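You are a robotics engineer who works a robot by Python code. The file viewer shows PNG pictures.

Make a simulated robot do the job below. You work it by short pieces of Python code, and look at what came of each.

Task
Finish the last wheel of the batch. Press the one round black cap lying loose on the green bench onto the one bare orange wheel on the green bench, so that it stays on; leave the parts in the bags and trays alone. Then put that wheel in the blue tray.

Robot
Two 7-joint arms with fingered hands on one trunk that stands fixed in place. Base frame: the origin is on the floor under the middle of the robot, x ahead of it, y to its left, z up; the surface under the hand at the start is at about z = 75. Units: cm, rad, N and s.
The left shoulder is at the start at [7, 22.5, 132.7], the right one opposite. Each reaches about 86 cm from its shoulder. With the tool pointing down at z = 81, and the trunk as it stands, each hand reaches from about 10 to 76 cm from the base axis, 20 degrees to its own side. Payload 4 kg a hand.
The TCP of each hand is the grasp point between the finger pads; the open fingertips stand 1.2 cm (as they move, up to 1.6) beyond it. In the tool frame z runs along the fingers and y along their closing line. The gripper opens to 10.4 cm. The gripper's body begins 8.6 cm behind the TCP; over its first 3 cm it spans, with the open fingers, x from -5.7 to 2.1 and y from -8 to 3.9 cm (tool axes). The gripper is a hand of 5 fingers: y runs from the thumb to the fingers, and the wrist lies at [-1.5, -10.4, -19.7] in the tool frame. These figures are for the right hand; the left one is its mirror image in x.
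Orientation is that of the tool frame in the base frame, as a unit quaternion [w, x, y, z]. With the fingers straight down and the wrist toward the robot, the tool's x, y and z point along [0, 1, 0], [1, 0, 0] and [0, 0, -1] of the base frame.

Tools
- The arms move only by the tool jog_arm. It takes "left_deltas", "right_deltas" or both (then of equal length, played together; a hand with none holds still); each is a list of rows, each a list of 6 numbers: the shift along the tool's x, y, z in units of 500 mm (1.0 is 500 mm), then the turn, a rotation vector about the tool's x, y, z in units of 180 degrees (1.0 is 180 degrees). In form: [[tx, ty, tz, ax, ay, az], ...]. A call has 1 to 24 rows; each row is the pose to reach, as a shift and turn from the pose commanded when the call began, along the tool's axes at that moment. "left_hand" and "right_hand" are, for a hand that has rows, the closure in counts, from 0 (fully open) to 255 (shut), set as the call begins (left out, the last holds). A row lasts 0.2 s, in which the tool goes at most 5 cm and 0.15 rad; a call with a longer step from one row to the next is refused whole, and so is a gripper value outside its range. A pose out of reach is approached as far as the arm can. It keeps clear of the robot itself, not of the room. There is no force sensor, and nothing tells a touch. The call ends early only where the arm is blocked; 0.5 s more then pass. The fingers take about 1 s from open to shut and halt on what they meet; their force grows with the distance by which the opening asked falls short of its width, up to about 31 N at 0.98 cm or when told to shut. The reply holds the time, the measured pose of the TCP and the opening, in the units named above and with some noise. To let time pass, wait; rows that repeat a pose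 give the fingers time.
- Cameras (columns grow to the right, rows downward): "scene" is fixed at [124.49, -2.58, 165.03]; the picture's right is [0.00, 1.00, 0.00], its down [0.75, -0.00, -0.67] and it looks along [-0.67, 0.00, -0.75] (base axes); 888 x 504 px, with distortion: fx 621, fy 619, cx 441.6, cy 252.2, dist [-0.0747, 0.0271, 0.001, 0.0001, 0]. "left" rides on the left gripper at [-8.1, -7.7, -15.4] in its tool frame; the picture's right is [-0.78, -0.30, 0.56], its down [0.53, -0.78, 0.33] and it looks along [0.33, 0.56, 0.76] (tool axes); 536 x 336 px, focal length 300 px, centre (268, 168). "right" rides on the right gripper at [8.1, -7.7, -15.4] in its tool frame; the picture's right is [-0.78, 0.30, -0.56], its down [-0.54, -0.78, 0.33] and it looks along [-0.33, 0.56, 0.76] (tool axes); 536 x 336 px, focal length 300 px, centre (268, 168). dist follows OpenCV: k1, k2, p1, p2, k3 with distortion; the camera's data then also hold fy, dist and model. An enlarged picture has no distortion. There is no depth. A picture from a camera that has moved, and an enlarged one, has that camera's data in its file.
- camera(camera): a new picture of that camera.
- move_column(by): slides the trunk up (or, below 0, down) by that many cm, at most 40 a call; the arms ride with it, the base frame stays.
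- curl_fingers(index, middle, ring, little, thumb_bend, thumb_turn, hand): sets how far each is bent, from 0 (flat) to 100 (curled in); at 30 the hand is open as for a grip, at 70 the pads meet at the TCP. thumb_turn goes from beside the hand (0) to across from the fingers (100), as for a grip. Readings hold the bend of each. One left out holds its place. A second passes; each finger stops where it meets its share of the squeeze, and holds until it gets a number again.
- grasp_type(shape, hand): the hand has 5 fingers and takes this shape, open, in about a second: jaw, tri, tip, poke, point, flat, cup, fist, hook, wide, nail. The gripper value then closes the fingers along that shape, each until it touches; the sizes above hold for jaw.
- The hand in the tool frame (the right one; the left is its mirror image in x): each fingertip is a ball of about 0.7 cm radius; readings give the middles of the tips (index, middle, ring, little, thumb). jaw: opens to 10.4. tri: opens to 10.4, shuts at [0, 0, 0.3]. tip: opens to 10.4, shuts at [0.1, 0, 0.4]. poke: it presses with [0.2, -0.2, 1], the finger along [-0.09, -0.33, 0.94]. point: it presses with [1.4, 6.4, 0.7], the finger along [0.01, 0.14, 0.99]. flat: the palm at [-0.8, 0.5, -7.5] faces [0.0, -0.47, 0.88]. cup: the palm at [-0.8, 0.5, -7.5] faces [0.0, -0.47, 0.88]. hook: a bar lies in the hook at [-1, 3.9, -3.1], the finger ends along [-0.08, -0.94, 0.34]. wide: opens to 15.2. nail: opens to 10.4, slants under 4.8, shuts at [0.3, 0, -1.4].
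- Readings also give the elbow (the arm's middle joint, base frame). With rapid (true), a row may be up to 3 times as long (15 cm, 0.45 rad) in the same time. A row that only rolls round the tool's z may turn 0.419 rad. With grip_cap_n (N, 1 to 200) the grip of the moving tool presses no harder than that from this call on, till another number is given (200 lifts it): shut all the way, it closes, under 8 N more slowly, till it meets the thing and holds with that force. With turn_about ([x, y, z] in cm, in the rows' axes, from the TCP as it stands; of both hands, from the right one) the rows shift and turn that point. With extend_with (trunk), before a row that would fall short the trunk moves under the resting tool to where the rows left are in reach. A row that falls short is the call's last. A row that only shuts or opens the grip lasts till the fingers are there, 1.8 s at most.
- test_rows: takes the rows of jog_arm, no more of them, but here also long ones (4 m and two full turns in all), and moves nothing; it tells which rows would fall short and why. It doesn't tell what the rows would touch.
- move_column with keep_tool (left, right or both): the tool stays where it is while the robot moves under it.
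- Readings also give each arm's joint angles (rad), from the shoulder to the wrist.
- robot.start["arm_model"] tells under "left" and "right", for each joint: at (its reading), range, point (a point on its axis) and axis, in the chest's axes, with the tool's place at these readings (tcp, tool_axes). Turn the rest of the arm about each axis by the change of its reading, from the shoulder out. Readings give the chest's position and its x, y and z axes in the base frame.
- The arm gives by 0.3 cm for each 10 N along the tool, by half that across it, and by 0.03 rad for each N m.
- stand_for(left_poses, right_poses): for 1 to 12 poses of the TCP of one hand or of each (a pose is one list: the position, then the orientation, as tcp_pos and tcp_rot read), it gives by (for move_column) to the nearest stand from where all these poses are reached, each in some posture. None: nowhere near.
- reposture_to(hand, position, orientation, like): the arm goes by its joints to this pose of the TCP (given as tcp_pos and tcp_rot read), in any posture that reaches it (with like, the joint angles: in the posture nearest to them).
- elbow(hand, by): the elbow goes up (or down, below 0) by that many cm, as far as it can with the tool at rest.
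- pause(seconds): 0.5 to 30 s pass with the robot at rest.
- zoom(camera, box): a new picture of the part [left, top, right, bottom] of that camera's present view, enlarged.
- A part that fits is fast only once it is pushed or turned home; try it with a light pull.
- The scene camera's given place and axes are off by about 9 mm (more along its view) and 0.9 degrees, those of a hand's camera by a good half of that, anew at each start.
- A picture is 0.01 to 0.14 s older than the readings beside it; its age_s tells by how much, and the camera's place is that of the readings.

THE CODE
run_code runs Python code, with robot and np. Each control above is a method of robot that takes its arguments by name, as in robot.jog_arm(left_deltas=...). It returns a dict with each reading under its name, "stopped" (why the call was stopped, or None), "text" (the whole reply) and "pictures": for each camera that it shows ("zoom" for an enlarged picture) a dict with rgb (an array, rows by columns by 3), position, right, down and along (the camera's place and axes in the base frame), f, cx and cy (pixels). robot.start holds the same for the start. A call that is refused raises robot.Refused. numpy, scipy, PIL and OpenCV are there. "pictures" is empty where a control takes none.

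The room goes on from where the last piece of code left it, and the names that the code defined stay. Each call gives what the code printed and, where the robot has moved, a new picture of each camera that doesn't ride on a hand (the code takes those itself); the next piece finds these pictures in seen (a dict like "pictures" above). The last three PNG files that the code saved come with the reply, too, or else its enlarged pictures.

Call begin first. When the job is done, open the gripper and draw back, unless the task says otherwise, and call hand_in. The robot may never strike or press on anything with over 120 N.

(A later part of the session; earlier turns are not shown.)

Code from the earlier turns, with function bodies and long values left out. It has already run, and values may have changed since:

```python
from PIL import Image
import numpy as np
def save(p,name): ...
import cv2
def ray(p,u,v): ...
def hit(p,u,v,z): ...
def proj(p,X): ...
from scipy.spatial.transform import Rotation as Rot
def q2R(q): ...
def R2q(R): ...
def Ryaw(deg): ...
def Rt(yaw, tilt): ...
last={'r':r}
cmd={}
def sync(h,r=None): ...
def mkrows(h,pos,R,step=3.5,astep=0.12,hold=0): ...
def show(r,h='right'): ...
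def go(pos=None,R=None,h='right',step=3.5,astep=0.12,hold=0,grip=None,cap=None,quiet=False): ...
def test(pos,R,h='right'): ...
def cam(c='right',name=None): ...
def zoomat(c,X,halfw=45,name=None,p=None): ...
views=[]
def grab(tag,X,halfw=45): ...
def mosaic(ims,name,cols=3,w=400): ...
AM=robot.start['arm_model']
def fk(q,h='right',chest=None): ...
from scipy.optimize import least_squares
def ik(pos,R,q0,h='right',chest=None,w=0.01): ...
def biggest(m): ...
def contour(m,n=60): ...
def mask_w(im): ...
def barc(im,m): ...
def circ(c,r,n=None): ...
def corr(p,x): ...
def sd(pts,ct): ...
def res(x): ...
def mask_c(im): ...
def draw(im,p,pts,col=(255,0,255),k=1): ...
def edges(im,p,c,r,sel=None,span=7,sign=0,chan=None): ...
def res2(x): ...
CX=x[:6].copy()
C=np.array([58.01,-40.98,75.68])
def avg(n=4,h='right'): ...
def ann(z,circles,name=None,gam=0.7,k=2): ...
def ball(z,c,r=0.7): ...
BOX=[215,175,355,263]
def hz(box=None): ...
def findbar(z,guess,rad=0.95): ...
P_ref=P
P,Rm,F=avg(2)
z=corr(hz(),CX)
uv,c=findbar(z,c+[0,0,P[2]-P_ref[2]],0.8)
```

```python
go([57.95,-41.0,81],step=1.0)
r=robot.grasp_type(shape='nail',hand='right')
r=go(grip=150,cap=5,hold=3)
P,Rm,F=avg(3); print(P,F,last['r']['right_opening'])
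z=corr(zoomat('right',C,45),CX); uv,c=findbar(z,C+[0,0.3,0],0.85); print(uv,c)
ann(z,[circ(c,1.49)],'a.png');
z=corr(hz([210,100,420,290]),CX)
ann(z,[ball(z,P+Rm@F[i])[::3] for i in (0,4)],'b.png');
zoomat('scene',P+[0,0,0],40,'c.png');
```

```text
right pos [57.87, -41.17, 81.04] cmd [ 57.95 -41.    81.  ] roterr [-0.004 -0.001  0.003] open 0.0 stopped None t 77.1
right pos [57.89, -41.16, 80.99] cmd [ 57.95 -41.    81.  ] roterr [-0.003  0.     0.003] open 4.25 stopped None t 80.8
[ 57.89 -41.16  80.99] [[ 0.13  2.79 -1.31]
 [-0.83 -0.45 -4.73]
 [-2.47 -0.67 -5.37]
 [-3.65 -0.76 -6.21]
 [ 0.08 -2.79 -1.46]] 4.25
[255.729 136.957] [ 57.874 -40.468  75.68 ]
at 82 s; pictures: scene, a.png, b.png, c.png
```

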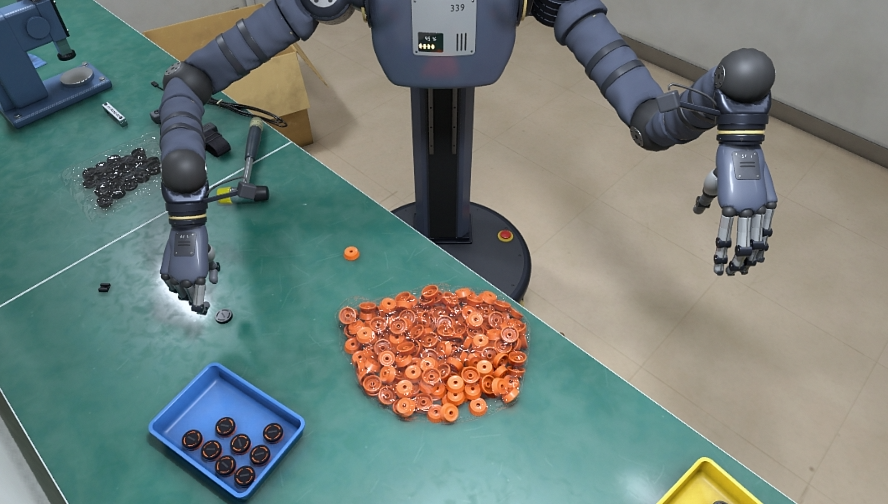

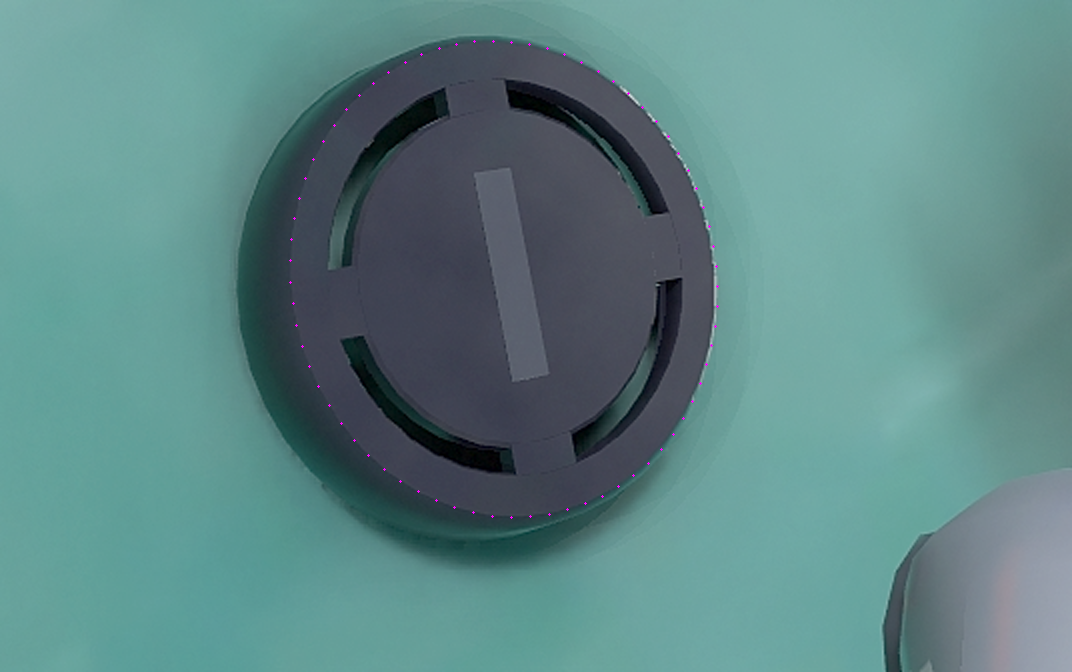

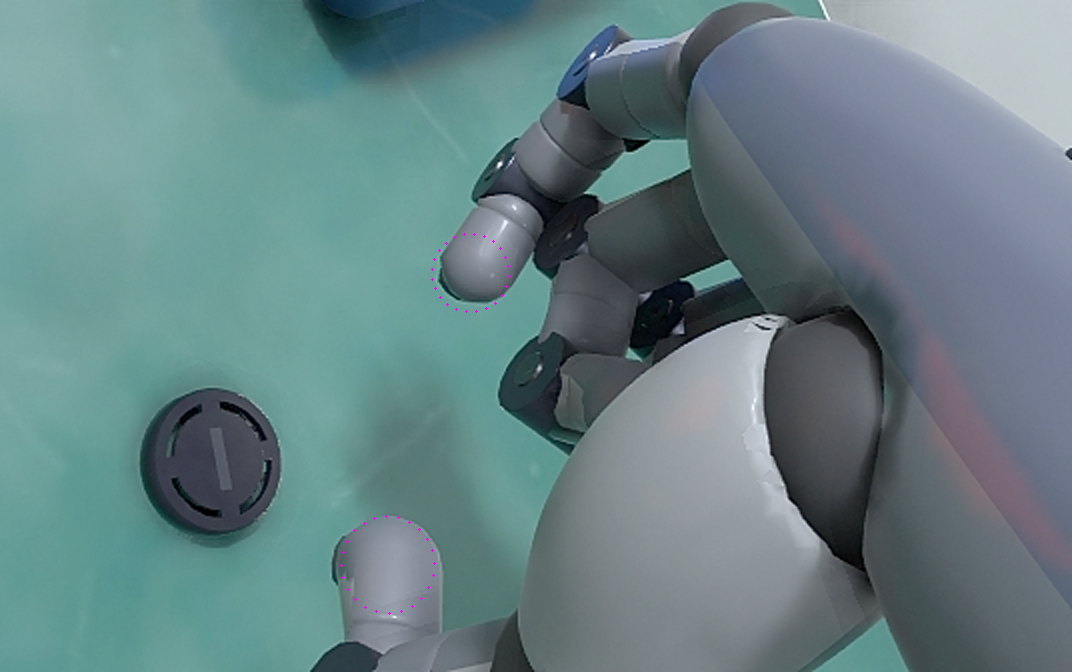

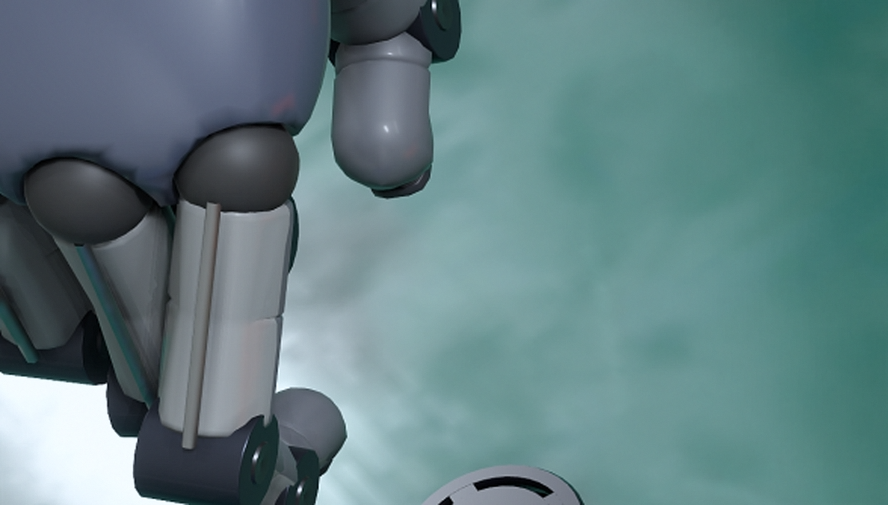

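```python
C=c.copy()
S=robot.start['pictures']['scene']
def shit(u,v,z):
    K=np.array([[S['f'],0,S['cx']],[0,S['fy'],S['cy']],[0,0,1]])
    x,y=cv2.undistortPoints(np.array([[[u,v]]],float),K,np.array(S['dist'],float)).ravel()
    d=S['along']+x*S['right']+y*S['down']; return S['position']+d*(z-S['position'][2])/d[2]+[-1.7,1.1,0]
print('edge',[shit(*uv,75)[:2] for uv in [(290,142),(440,245),(565,335),(760,484)]])
print('bag',[shit(*uv,77)[:2] for uv in [(338,305),(430,285),(500,292),(530,330),(520,410),(400,420),(345,385)]])
camL=np.array([-8.1,-7.7,-15.4]); AL=np.array([[-0.78,-0.30,0.56],[0.53,-0.78,0.33],[0.33,0.56,0.76]])
sph=[((0,0,0),4),((1.5,0,-6),6.5),((1.5,-4,-12),5),((1.5,-10.4,-19.7),5.5),(camL,3)]
def left_cost(q,target_cam,full=False):
    p,R,pts=fk(q,'left'); cpos=p+R@camL
    out=[(cpos-target_cam)*[1,0.3,1]]
    uvs=[]
    for T in ([43,-18.5,77],[58,-40.5,76]):
        d=AL@R.T@(np.array(T)-cpos); uv=np.array([268+300*d[0]/max(d[2],1),168+300*d[1]/max(d[2],1)]); uvs.append(uv)
        out.append(np.array([max(0,335-uv[0]),max(0,uv[0]-495),max(0,45-uv[1]),max(0,uv[1]-290),max(0,5-d[2])*10])*0.2)
    B=[(p+R@np.array(c_),r_) for c_,r_ in sph]+[(pts[3],7),((pts[3]+pts[5])/2,6)]
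    out.append([2*max(0,80-(c_[2]-r_)) for c_,r_ in B])
    out.append([2*max(0,2-(c_[1]-r_)) for c_,r_ in B])
    lo,hi=np.array(AM['left']['range']).T
    out.append(10*np.maximum(0,lo+0.25-q)); out.append(10*np.maximum(0,q-hi+0.25)); out.append(0.5*(q-qL))
    if full: return p,R,cpos,uvs,pts,B
    return np.concatenate(out)
qL=np.array(last['r']['left_joint angles'])
rng=np.random.default_rng(0); sols=[]
for k in range(12):
    s=least_squares(left_cost,qL+rng.normal(0,0.6,7)*(k>0),args=(np.array([41,20,83]),)); sols.append((s.cost,s.x))
sols.sort(key=lambda a:a[0])
for cst,q in sols[:12:2]:
    p,R,cpos,uvs,pts,B=left_cost(q,np.zeros(3),True); print(round(cst,2),q,'tcp',p,'z',R[:,2],'cam',cpos,uvs,'elbow',pts[3],'wrist',pts[5])
```

```text
edge [array([  7.682, -36.589]), array([40.442, -1.621]), array([61.797, 20.153]), array([88.737, 45.903])]
bag [array([ 56.666, -19.684]), array([52.139, -3.438]), array([53.787,  9.171]), array([62.088, 13.788]), array([77.166, 10.807]), array([78.804, -7.782]), array([ 72.708, -16.848])]
1.02 [ 0.424  0.638 -0.573  1.698  2.047 -0.832 -1.958] tcp [53.024  5.984 83.986] z [ 0.544 -0.635 -0.548] cam [40.986 20.693 83.095] [array([389.739,  44.942]), array([351.062, 113.631])] elbow [19.727 41.317 86.986] wrist [46.946 26.659 89.982]
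1.02 [ 0.424  0.638 -0.573  1.698  2.047 -0.832 -1.958] tcp [53.024  5.984 83.986] z [ 0.544 -0.635 -0.548] cam [40.986 20.693 83.095] [array([389.739,  44.942]), array([351.062, 113.631])] elbow [19.727 41.317 86.986] wrist [46.946 26.659 89.982]
1.46 [-0.087  0.781 -0.384  2.087  2.179 -1.06   2.102] tcp [33.393  5.951 88.94 ] z [ 0.18  -0.836  0.519] cam [41.034 22.333 83.   ] [array([401.696,  51.532]), array([495.066,  44.897])] elbow [ 6.805 45.215 86.998] wrist [32.808 28.229 87.016]
1.46 [-0.087  0.781 -0.384  2.087  2.179 -1.06   2.102] tcp [33.393  5.951 88.94 ] z [ 0.18  -0.836  0.519] cam [41.034 22.333 83.   ] [array([401.696,  51.532]), array([495.066,  44.897])] elbow [ 6.805 45.215 86.998] wrist [32.808 28.229 87.016]
51.11 [ 0.511 -0.497  0.949  1.962  1.134 -2.442  3.136] tcp [45.886 12.747 91.382] z [ 0.671 -0.71   0.213] cam [43.481 29.611 82.903] [array([330.635,  43.348]), array([385.477,  88.645])] elbow [22.626  8.212 85.64 ] wrist [38.858 33.981 91.74 ]
4934.84 [ 0.968 -0.127 -1.546  0.887  1.797 -2.587  1.257] tcp [30.215  3.216 82.46 ] z [-0.845  0.33   0.42 ] cam [ 40.03  -12.416  77.837] [array([504.707,  37.01 ]), array([334.813, 291.186])] elbow [33.82  16.361 92.667] wrist [49.019 -8.893 82.873]
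at 82 s; pictures: none, as the robot has not moved
```

```python
s=least_squares(left_cost,sols[0][1],args=(np.array([36,20,85.5]),)); qLt=s.x
pL,RL,cpos,uvs,pts,B=left_cost(qLt,np.zeros(3),True); print(s.cost,qLt,pL,cpos,uvs,pts[3])
for t in np.linspace(0,1,9):
    p,R,cp,uv,pts,B=left_cost(qL+(qLt-qL)*t,np.zeros(3),True); print(p,'low',round(min(c_[2]-r_ for c_,r_ in B[:5]),1),'elbow',pts[3])
```

```text
0.7753008337751661 [ 0.305  0.705 -0.517  1.933  1.721 -0.71  -1.544] [49.925  6.965 83.994] [35.995 19.832 85.566] [array([379.283,  44.963]), array([334.955,  91.534])] [16.433 43.169 86.992]
[ 64.532  37.244 102.046] low 98.0 elbow [33.378 38.159 98.607]
[65.242 34.216 98.978] low 95.0 elbow [31.783 38.812 96.371]
[65.245 30.548 95.885] low 91.9 elbow [29.989 39.458 94.329]
[64.418 26.398 92.886] low 88.9 elbow [28.018 40.096 92.498]
[62.713 21.99  90.14 ] low 86.1 elbow [25.896 40.726 90.896]
[60.194 17.589 87.81 ] low 83.8 elbow [23.649 41.349 89.535]
[57.04  13.47  86.015] low 82.0 elbow [21.303 41.964 88.427]
[53.52   9.872 84.776] low 80.8 elbow [18.888 42.571 87.578]
[49.925  6.965 83.994] low 80.0 elbow [16.433 43.169 86.992]
at 82 s; pictures: none, as the robot has not moved
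```

```python
pL=pL+[-2,0,0]
qh,e=ik(pL+[0,0,10],RL,qLt,h='left'); print(qh,e)
for t in np.linspace(0,1,5):
    p,R,cp,uv,pts,B=left_cost(qL+(qh-qL)*t,np.zeros(3),True); print(p,'low',round(min(c_[2]-r_ for c_,r_ in B[:5]),1),'elbow',pts[3])
r=robot.reposture_to(hand='left',position=[float(a) for a in pL+[0,0,10]],orientation=R2q(RL),like=[float(a) for a in qh]); last['r']=r
cmd['left']=(pL+[0,0,10],RL); show(r,'left'); print(r['left_joint angles'],r['left_elbow'])
r=robot.grasp_type(shape='fist',hand='left')
cam('left','a.png');
```

```text
[ 0.442  0.801 -0.473  2.146  1.609 -0.749 -1.154] 5.316033097490157e-06
[ 64.532  37.244 102.046] low 98.0 elbow [33.378 38.159 98.607]
[65.142 31.408 99.564] low 95.6 elbow [30.216 40.145 95.386]
[62.612 23.119 96.851] low 92.9 elbow [26.607 42.048 92.912]
[56.502 14.278 94.634] low 90.6 elbow [22.723 43.862 91.255]
[47.925  6.965 93.994] low 90.0 elbow [18.747 45.577 90.442]
left pos [47.86, 6.96, 94.04] cmd [47.92  6.97 93.99] roterr [ 0.002 -0.001  0.004] open 10.39 stopped None t 84.7
[0.71, 1.016, -0.85, 2.149, 1.792, -0.466, -1.21] [20.27, 49.86, 97.41]
at 86 s; pictures: scene, a.png
```

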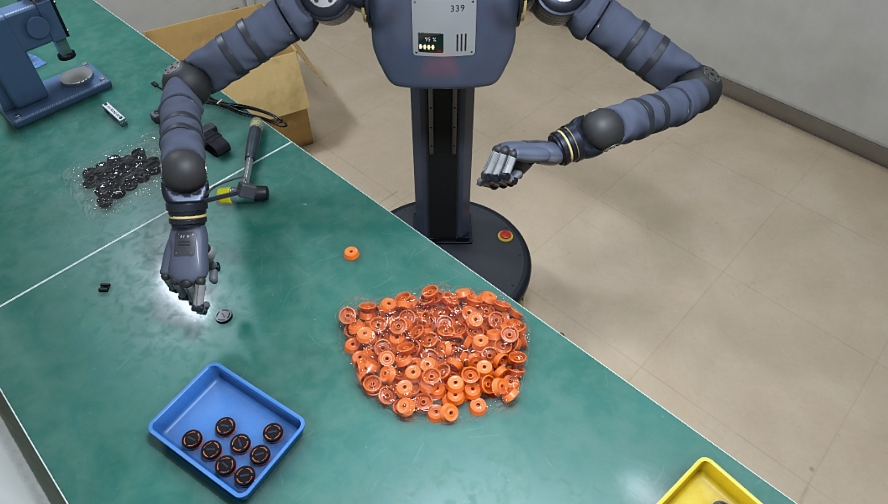

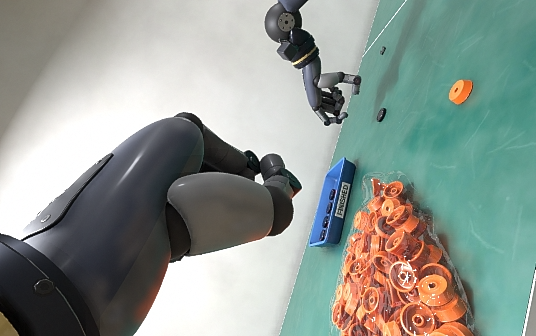

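```python
test(pL+[-2,0,0],RL,'left')
r=go(pL+[-2,0,0],RL,h='left',step=2.5); print(r['left_elbow'])
def upright(z,k=1.5):
    # re-render a hand-camera picture with the world's up at the top
    H,Wd=z['rgb'].shape[:2]
    o,d=ray(z,Wd/2,H/2); sc=np.linalg.norm(d); d=d/sc
    rt=np.cross(d,[0,0,1.]); rt/=np.linalg.norm(rt); dn=np.cross(d,rt)
    n=int(max(H,Wd)*k*0.9); f=z['f']*k*sc
    K1=np.array([[z['f'],0,z['cx']-.5],[0,z['f'],z['cy']-.5],[0,0,1]]); K2=np.array([[f,0,n/2-.5],[0,f,n/2-.5],[0,0,1]])
    Hm=K2@np.array([rt,dn,d])@np.linalg.inv(np.array([z['right'],z['down'],z['along']]))@np.linalg.inv(K1)
    im=cv2.warpPerspective(np.asarray(z['rgb']).astype(np.uint8),Hm,(n,n),flags=cv2.INTER_CUBIC)
    return dict(rgb=im,position=z['position'],right=rt,down=dn,along=d,f=f,cx=n/2,cy=n/2)
p=cam('left','a.png')
z=upright(zoomat('left',[57.9,-41,83],45)); ann(z,[],'b.png',k=1)
z=upright(zoomat('left',[57.9,-40.5,76],45)); ann(z,[],'c.png',k=1);
```

```text
every row is in reach
left fingertips at the last pose, as now bent (base frame): [[42.6, 10.1, 86.8], [44.0, 10.5, 87.5], [44.7, 11.3, 88.7], [45.5, 11.6, 89.5], [42.7, 5.9, 85.3]]
left pos [45.88, 6.76, 84.09] cmd [45.92  6.97 83.99] roterr [-0.002 -0.002  0.003] open 0.02 stopped None t 87.7
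[16.55, 48.52, 93.02]
at 88 s; pictures: scene, a.png, b.png, c.png
```

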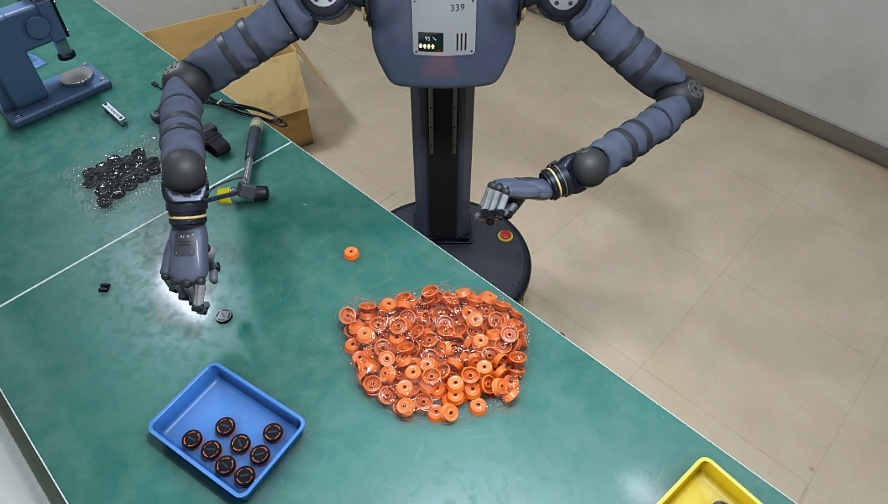

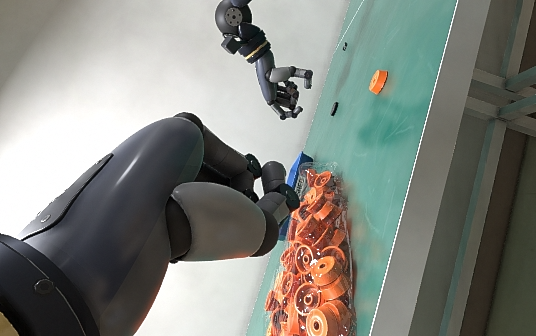

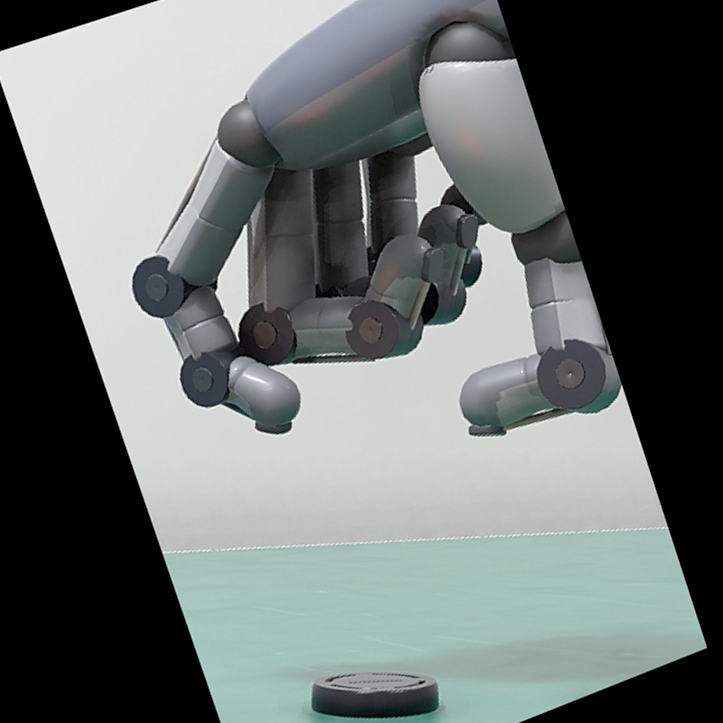

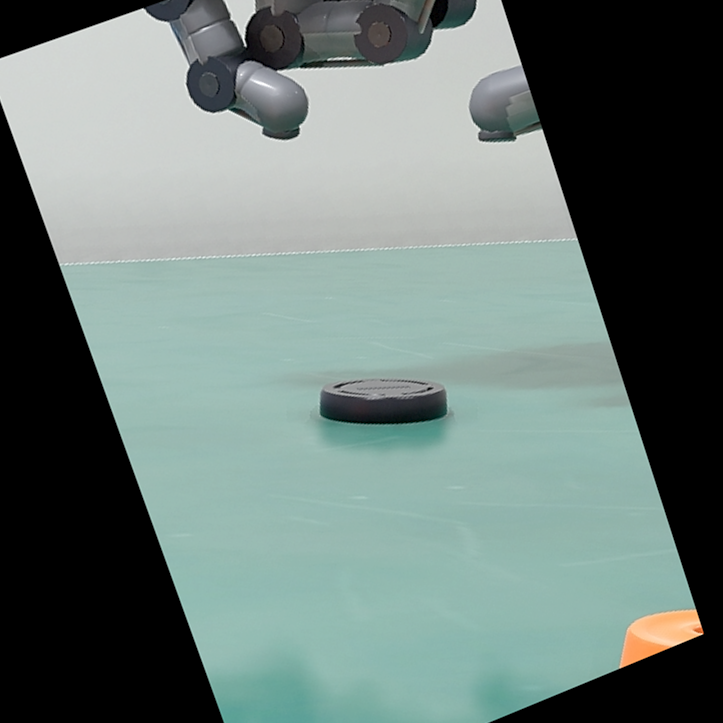

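```python
def camtool(z):
    # the corrected right camera, in the tool frame (no pose noise)
    q=dict(z); q['position']=CAMT['position']; q['right'],q['down'],q['along']=CAMT['right'],CAMT['down'],CAMT['along']; return q
Ps=[];As=[]
for v in views:
    p=v['z']; Ps.append(v['R'].T@(p['position']-v['pos'])); As.append(v['R'].T@np.array([p['right'],p['down'],p['along']]).T)
A=Rot.from_matrix(np.array(As)).mean().as_matrix(); print(np.mean(Ps,0),np.std(Ps,0),A.T)
CAMT=corr(dict(position=np.mean(Ps,0),right=A[:,0],down=A[:,1],along=A[:,2]),CX)
def cap_in_tool(zt,guess=(0.2,0),box=None,rad=0.85):
    z=camtool(hz(box)); uv,c=findbar(z,[guess[0],guess[1],zt],rad); return c,z
ZT=75.05; CH=0.6
go([57.87,-40.68,77],step=1.5)
go([57.87,-40.68,75.4],step=0.5)
P,Rm,F=avg(3); print(P,F[[0,4]])
c,z=cap_in_tool(P[2]-ZT-CH,box=[215,150,375,250]); print('cap in tool',c)
ann(z,[circ(c,1.49)]+[ball(z,F[i])[::3] for i in (0,4)],'a.png');
z=upright(zoomat('left',[57.9,-40.5,76],30),k=2); ann(z,[],'c.png',k=1);
```

```text
[  8.118  -7.754 -15.424] [0.086 0.058 0.095] [[-0.776  0.297 -0.557]
 [-0.535 -0.776  0.333]
 [-0.333  0.556  0.761]]
right pos [57.87, -40.72, 76.93] cmd [ 57.87 -40.68  77.  ] roterr [-0.003  0.     0.003] open 4.25 stopped None t 88.7
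right pos [57.89, -40.69, 75.39] cmd [ 57.87 -40.68  75.4 ] roterr [-0.003  0.     0.006] open 4.25 stopped None t 89.8
[ 57.873 -40.717  75.417] [[ 0.13  2.79 -1.31]
 [ 0.08 -2.79 -1.46]]
cap in tool [ 0.16   0.006 -0.233]
at 91 s; pictures: scene, a.png, c.png
```

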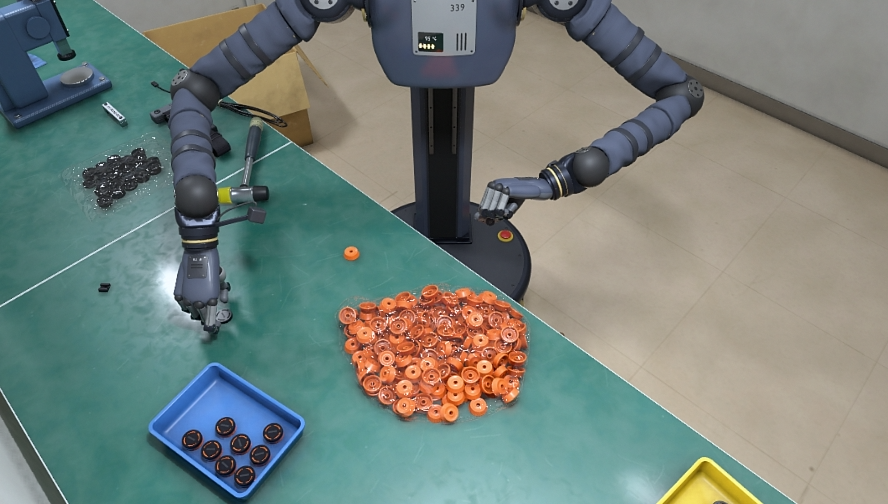

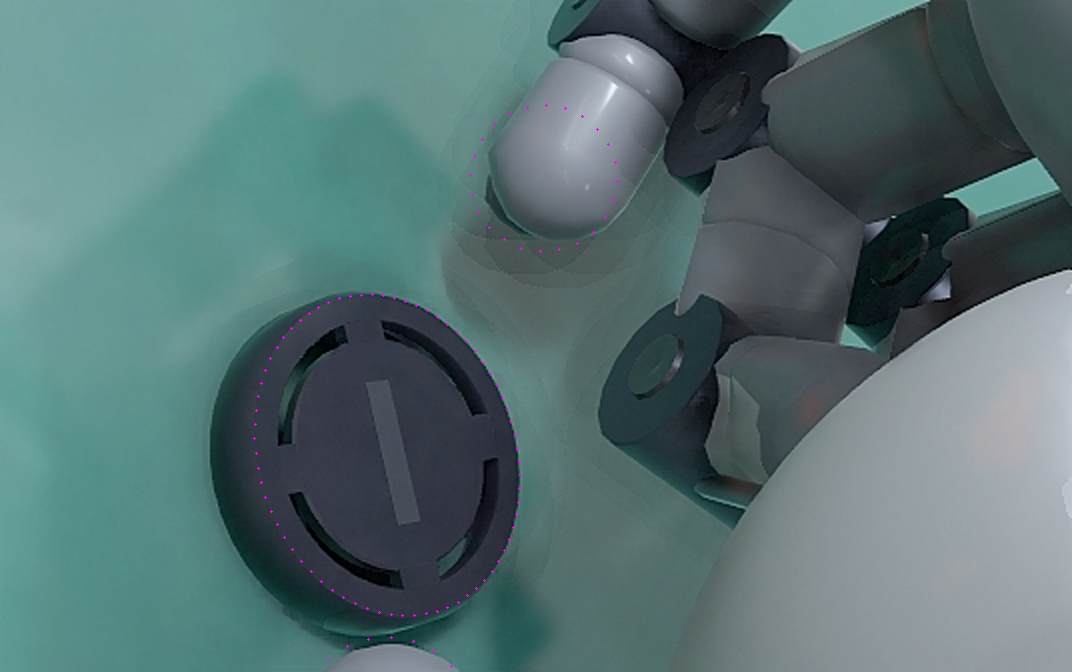

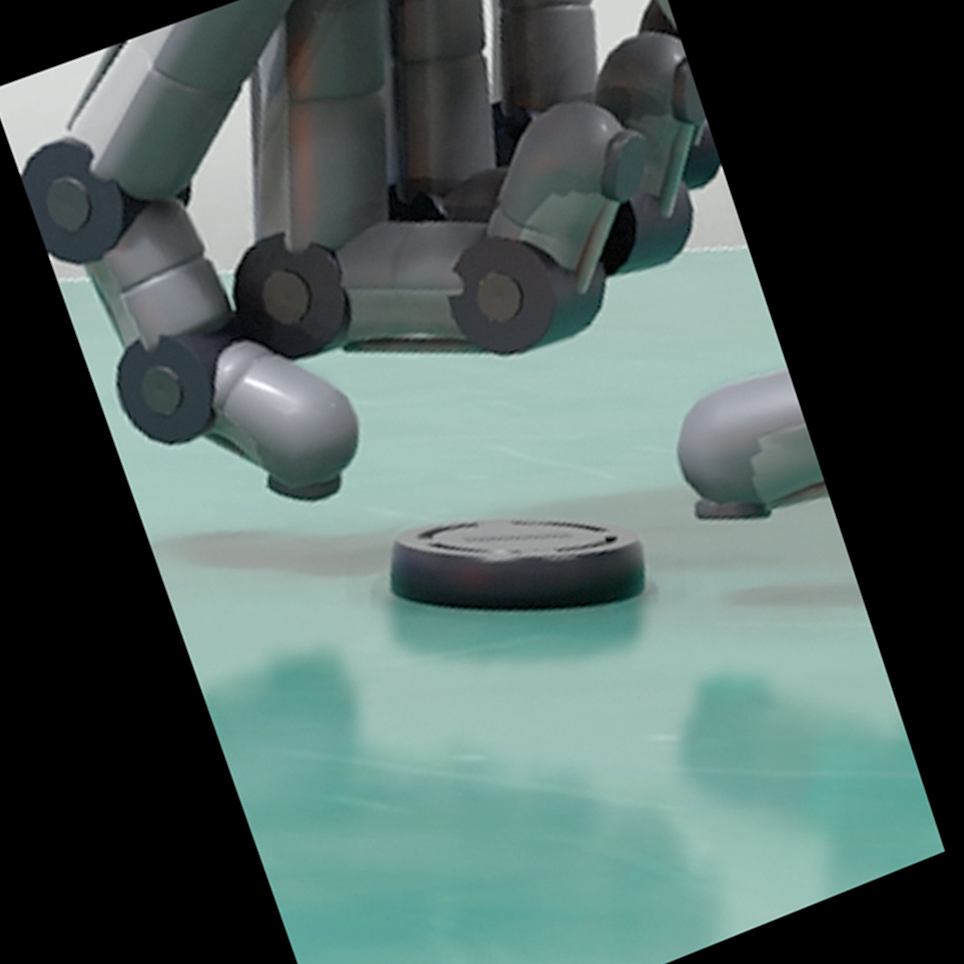

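```python
go([57.87,-40.70,74.7],step=0.4)
go([57.87,-40.70,74.42],step=0.3)
P,Rm,F=avg(2); print(P,F[[0,4]])
c,z=cap_in_tool(P[2]-ZT-CH,box=[215,150,375,250]); print('cap in tool',c)
LB=None
def side(X,name,hw=24,k=2,crop=0.62,gam=0.7):
    z=upright(zoomat('left',X,hw),k=k); im=ann(z,[],None,k=1,gam=gam); n=im.shape[0]; a=int(n*(1-crop)/2)
    if name: Image.fromarray(im[a:n-a]).save(name)
    return z
side([57.9,-40.5,76],'b.png',34)
r=go(grip=255,cap=5,hold=6)
P,Rm,F=avg(2); print(P,F[[0,4]],last['r']['right_opening'])
c,z=cap_in_tool(P[2]-ZT-CH,box=[215,150,375,250]); print('cap in tool',c)
ann(z,[circ(c,1.49)],'a.png'); side([57.9,-40.5,76],'c.png',34);
```

```text
right pos [57.91, -40.85, 74.69] cmd [ 57.87 -40.7   74.7 ] roterr [-0.003  0.     0.003] open 4.25 stopped None t 92.0
right pos [57.75, -40.75, 74.52] cmd [ 57.87 -40.7   74.42] roterr [-0.003  0.     0.003] open 4.25 stopped None t 92.7
[ 57.76  -40.735  74.52 ] [[ 0.13  2.79 -1.31]
 [ 0.08 -2.79 -1.46]]
cap in tool [ 0.16   0.052 -1.13 ]
right pos [57.82, -40.75, 74.54] cmd [ 57.87 -40.7   74.42] roterr [-0.003  0.     0.003] open 2.31 stopped None t 96.0
[ 57.82  -40.745  74.54 ] [[ 0.36  1.43 -1.26]
 [ 0.18 -2.63 -1.4 ]] 2.31
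cap in tool [ 0.314 -0.47  -1.11 ]
at 97 s; pictures: scene, b.png, a.png, c.png
```

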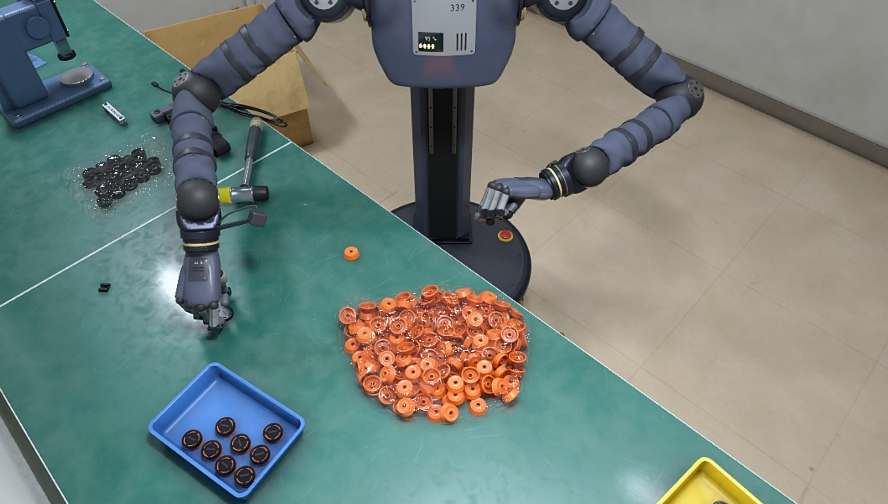

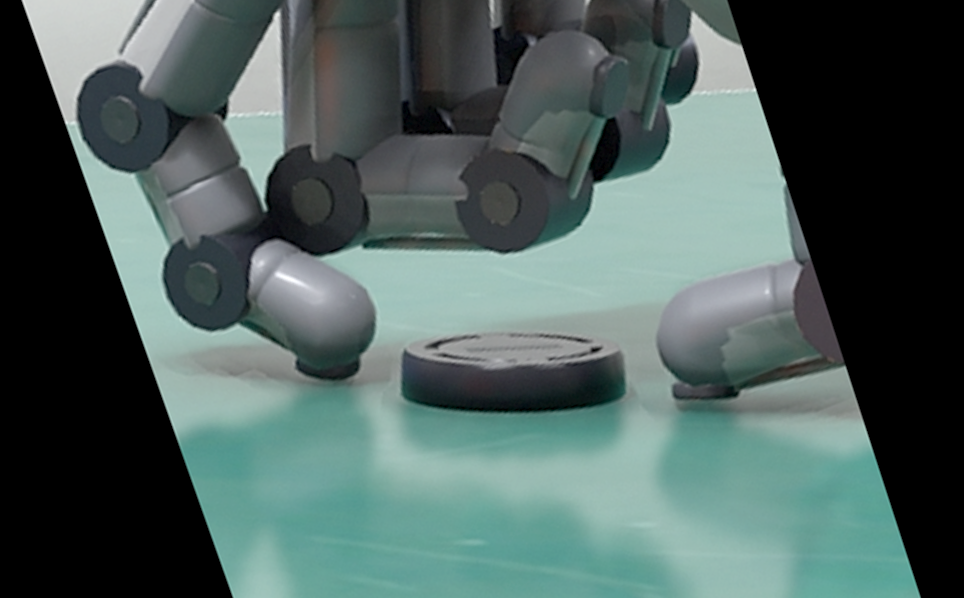

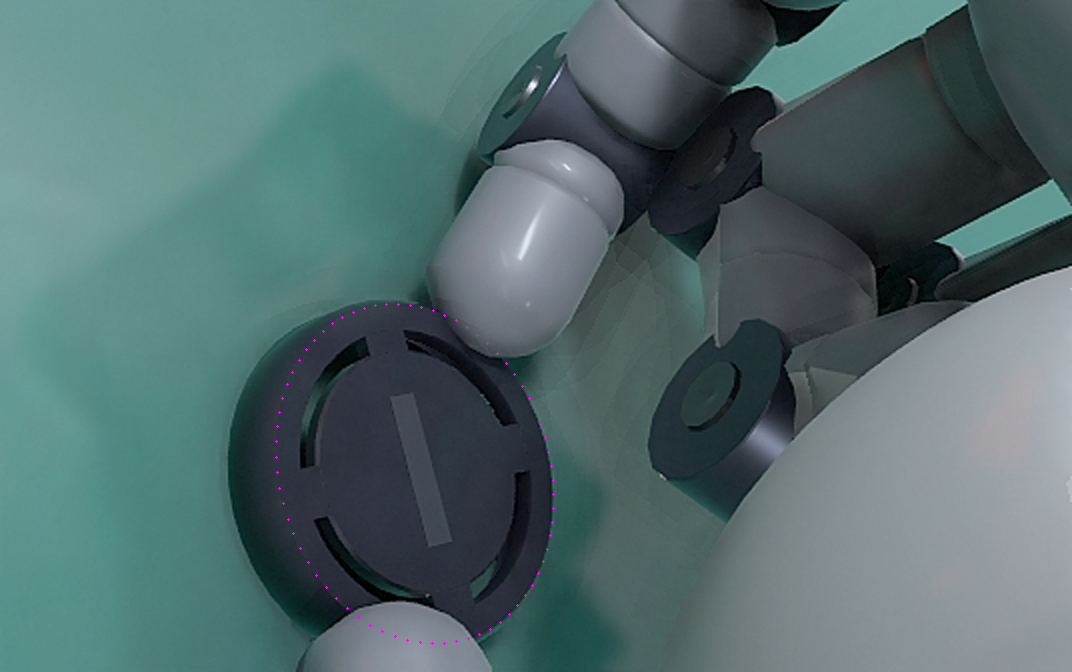

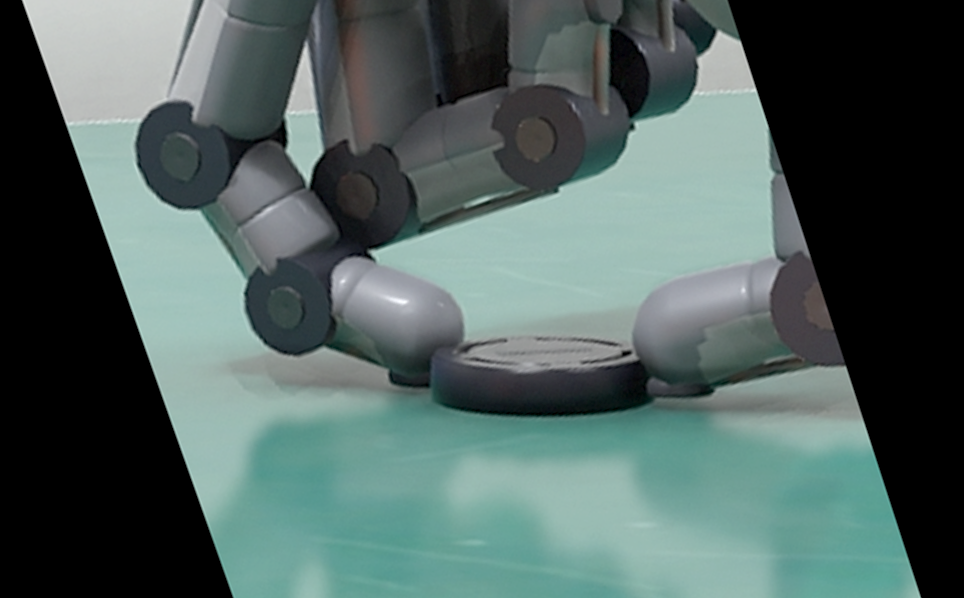

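```python
c_ref=c.copy()
r=go([57.87,-40.70,76.0],step=0.8)
P,Rm,F=avg(2); print(P,F[[0,4]],last['r']['right_opening'])
c,z=cap_in_tool(c_ref[2],box=[215,150,375,250]); print('cap in tool',c)
ann(z,[circ(c,1.49)],'a.png'); side([57.9,-40.5,77],'c.png',34);
```

```text
right pos [57.89, -40.68, 76.02] cmd [ 57.87 -40.7   76.  ] roterr [-0.003  0.     0.003] open 2.33 stopped None t 97.8
[ 57.91  -40.685  76.02 ] [[ 0.36  1.43 -1.26]
 [ 0.18 -2.63 -1.4 ]] 2.33
cap in tool [ 0.327 -0.48  -1.11 ]
at 99 s; pictures: scene, a.png, c.png
```

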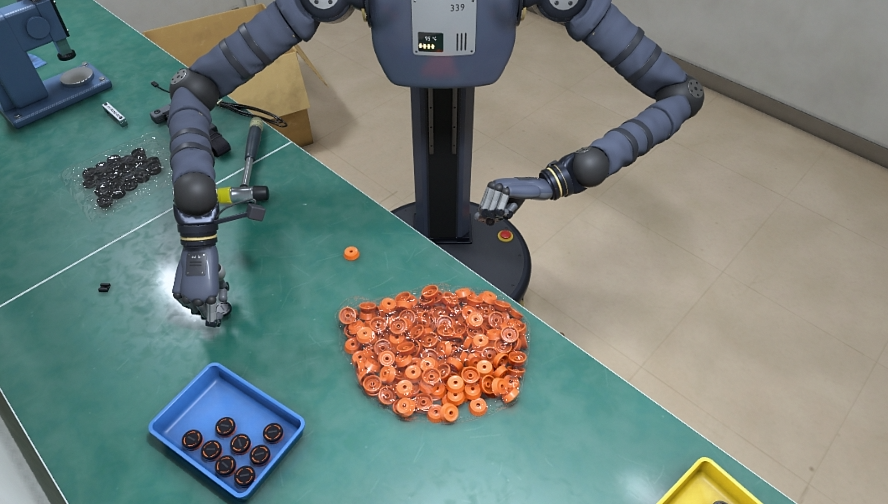

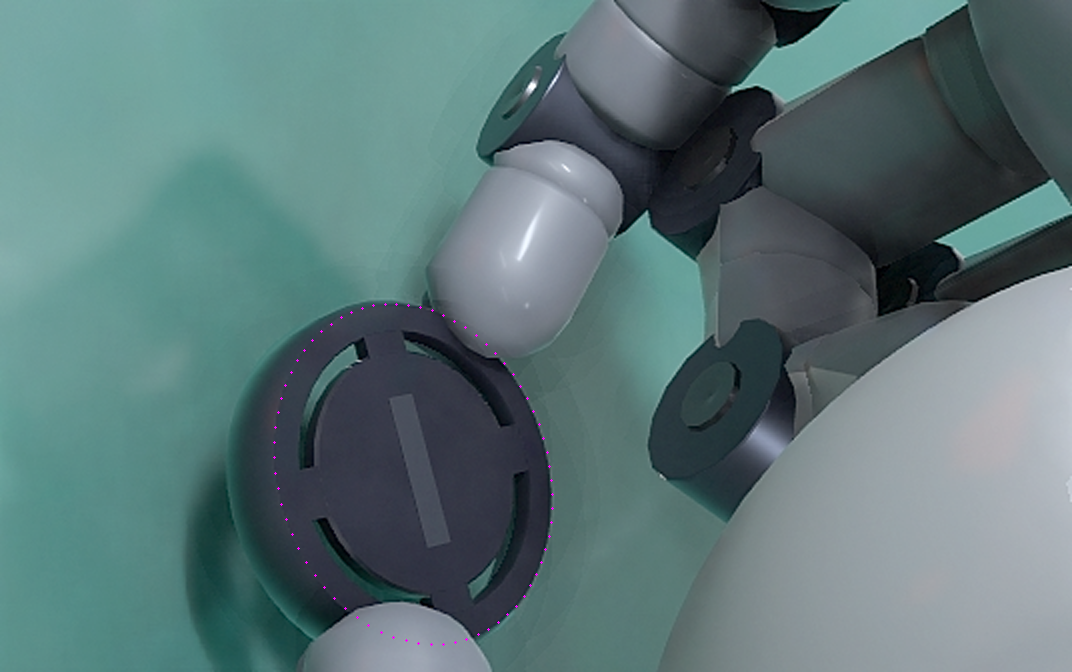

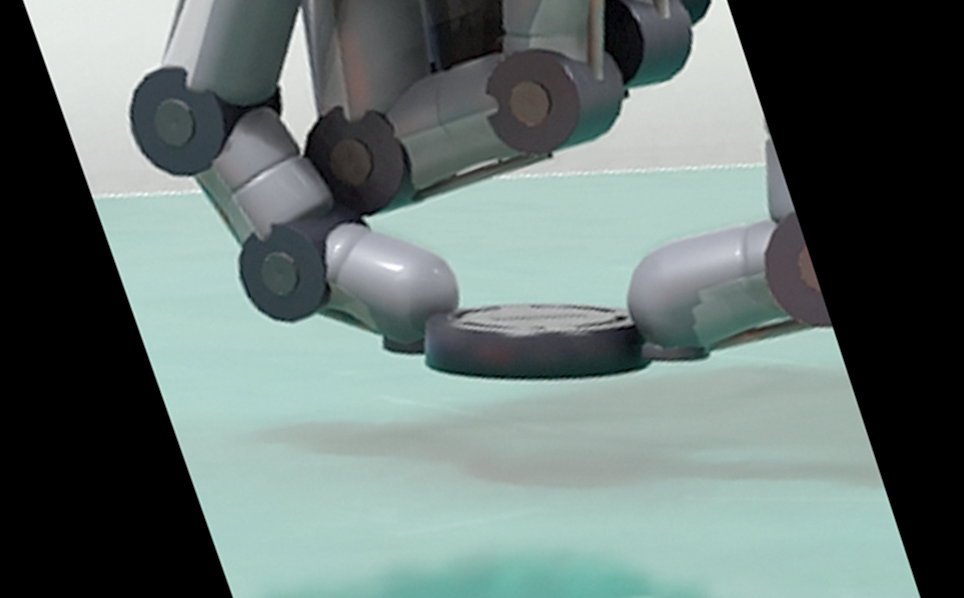

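```python
go([57.87,-40.70,79.5],step=0.8)
test([43.48,-18.89,79.5],Ryaw(0))
r=go([43.48,-18.89,79.5],step=1.5); print(r['right_elbow'],r['right_joint angles'])
P,Rm,F=avg(4); print(P,F[[0,4]],last['r']['right_opening'])
c,z=cap_in_tool(c_ref[2],guess=c_ref[:2],box=[170,150,350,263]); print('cap in tool',c)
Wt=Rm.T@(np.array([43.0,-18.56,ZT])-P); print(Wt)
ann(z,[circ(c,1.49),circ(Wt,1.51),circ(Wt-[0,0,0.98],1.27)],'a.png'); side([43,-18.56,78],'c.png',45,crop=0.9);
```

```text
right pos [58.05, -40.83, 79.48] cmd [ 57.87 -40.7   79.5 ] roterr [-0.004 -0.001  0.003] open 2.33 stopped None t 100.2
every row is in reach
right fingertips at the last pose, as now bent (base frame): [[44.9, -18.6, 80.8], [43.2, -19.8, 85.2], [43.0, -21.4, 85.9], [42.9, -22.6, 86.4], [40.9, -18.7, 80.9]]
right pos [43.58, -18.99, 79.49] cmd [ 43.48 -18.89  79.5 ] roterr [-0.004 -0.001  0.003] open 2.33 stopped None t 104.3
[17.71, -46.07, 90.79] [0.426, 0.843, -0.747, 2.342, 0.394, -1.553, 1.0]
[ 43.567 -18.997  79.44 ] [[ 0.36  1.43 -1.26]
 [ 0.18 -2.63 -1.4 ]] 2.33
cap in tool [ 0.463 -0.346 -1.11 ]
[ 0.452 -0.566  4.389]
at 106 s; pictures: scene, a.png, c.png
```

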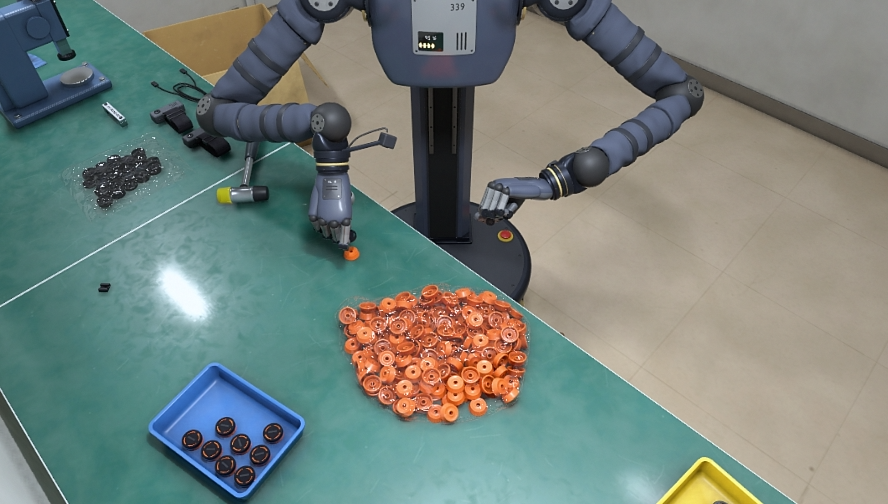

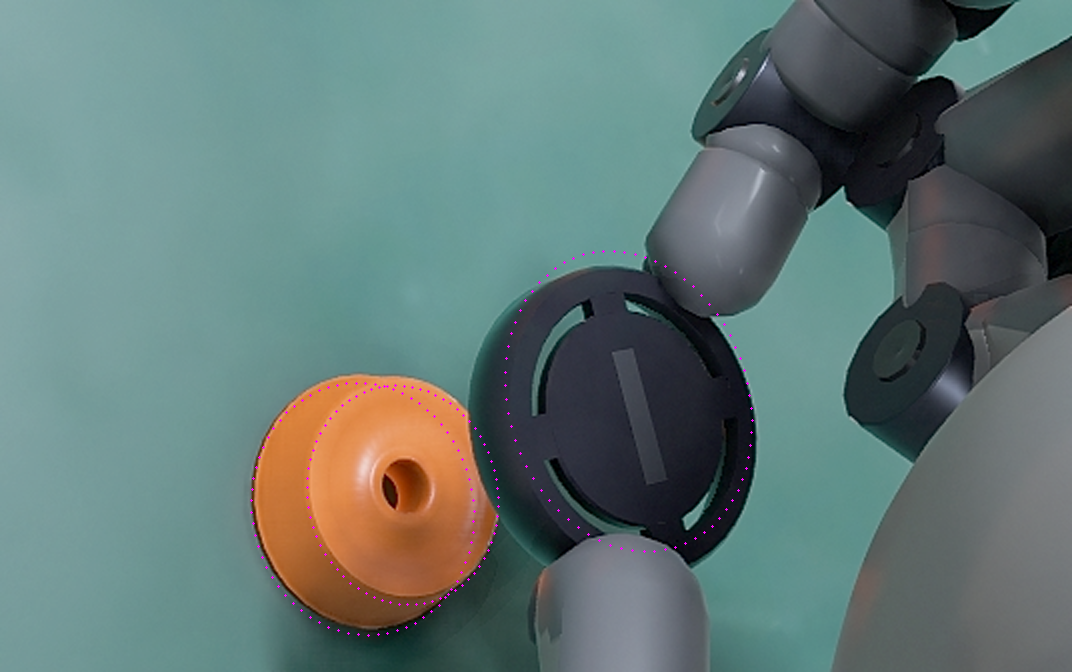

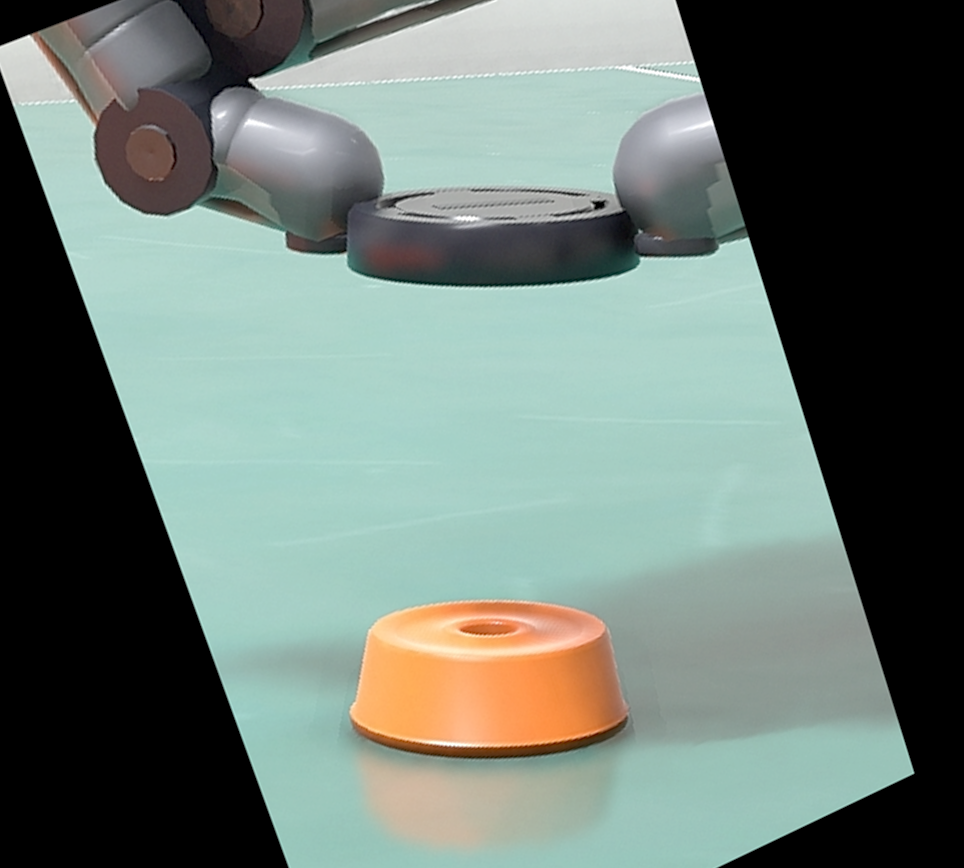

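```python
def findbar(z,guess,rad=0.85):
    g=cv2.GaussianBlur(np.asarray(z['rgb']).astype(np.float32).mean(2),(0,0),1)
    c=np.array(guess,float)
    for it in range(3):
        m=np.zeros(g.shape,np.uint8); cv2.fillConvexPoly(m,proj(z,circ(c,rad)).astype(np.int32),1); m=m>0
        yx=np.argwhere(m); vals=g[m]; yy=(yx-yx.mean(0))/50; Am=np.c_[np.ones(len(yx)),yy]; w=np.ones(len(yx),bool)
        for k in range(4):
            co=np.linalg.lstsq(Am[w],vals[w],rcond=None)[0]; d=vals-Am@co; w=d<np.percentile(d,75)
        hi=np.percentile(d,94); b=np.zeros(g.shape,bool); b[m]=d>hi/2; b=biggest(b)
        uv=np.argwhere(b).mean(0)[::-1]+0.5; c=hit(z,*uv,c[2])
    return uv,c
def wheel_pts(xy,zb,up=-1):
    return np.vstack([circ([xy[0],xy[1],zb+up*0.12],1.51),circ([xy[0],xy[1],zb+up*1.08],1.28)])
def fit_wheel_tool(z,zb,guess,capc=None):
    ct=contour(mask_w(z['rgb']),200)+0.5
    if capc is not None:
        cp=proj(z,np.vstack([circ(capc,1.54),circ(capc+[0,0,0.6],1.54)])); ct=ct[sd(cp,ct)>5]
    s=least_squares(lambda a: sd(proj(z,wheel_pts(a,zb)),ct),guess,loss='soft_l1')
    return s.x,np.sqrt(np.mean(s.fun**2)),len(ct)
def measure(name='a.png'):
    P,Rm,F=avg(3)
    c,z=cap_in_tool(c_ref[2],guess=c_ref[:2],box=[180,160,330,254])
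    zb=P[2]-ZT
    w,e,n=fit_wheel_tool(z,zb,c[:2],c)
    print('P',P,'cap',c,'wheel',w,'rms',round(e,2),n,'offset (tool x,y)',w-c[:2],'wheel base',P+Rm@np.r_[w,zb])
    ann(z,[circ(c,1.49),wheel_pts(w,zb)],name)
    return P,c,w
P,c,w=measure()
d=w-c[:2]
go(cmd['right'][0]+[d[1],d[0],-2.2],step=0.8)
P,c,w=measure()
side([43,-18.56,77],'c.png',36,crop=0.8);
zoomat('scene',[44.8,-19.8,77],30,'b.png');
```

```text
P [ 43.57 -19.    79.44] cap [ 0.349 -0.479 -1.11 ] wheel [ 0.515 -0.509] rms 1.66 169 offset (tool x,y) [ 0.166 -0.03 ] wheel base [ 43.059 -18.499  75.049]
right pos [43.48, -18.65, 77.28] cmd [ 43.45 -18.72  77.3 ] roterr [-0.003  0.     0.003] open 2.33 stopped None t 108.8
P [ 43.45  -18.677  77.303] cap [ 0.355 -0.48  -1.11 ] wheel [ 0.167 -0.435] rms 9.14 141 offset (tool x,y) [-0.188  0.045] wheel base [ 43.015 -18.518  75.05 ]
at 110 s; pictures: scene, a.png, c.png, b.png
```

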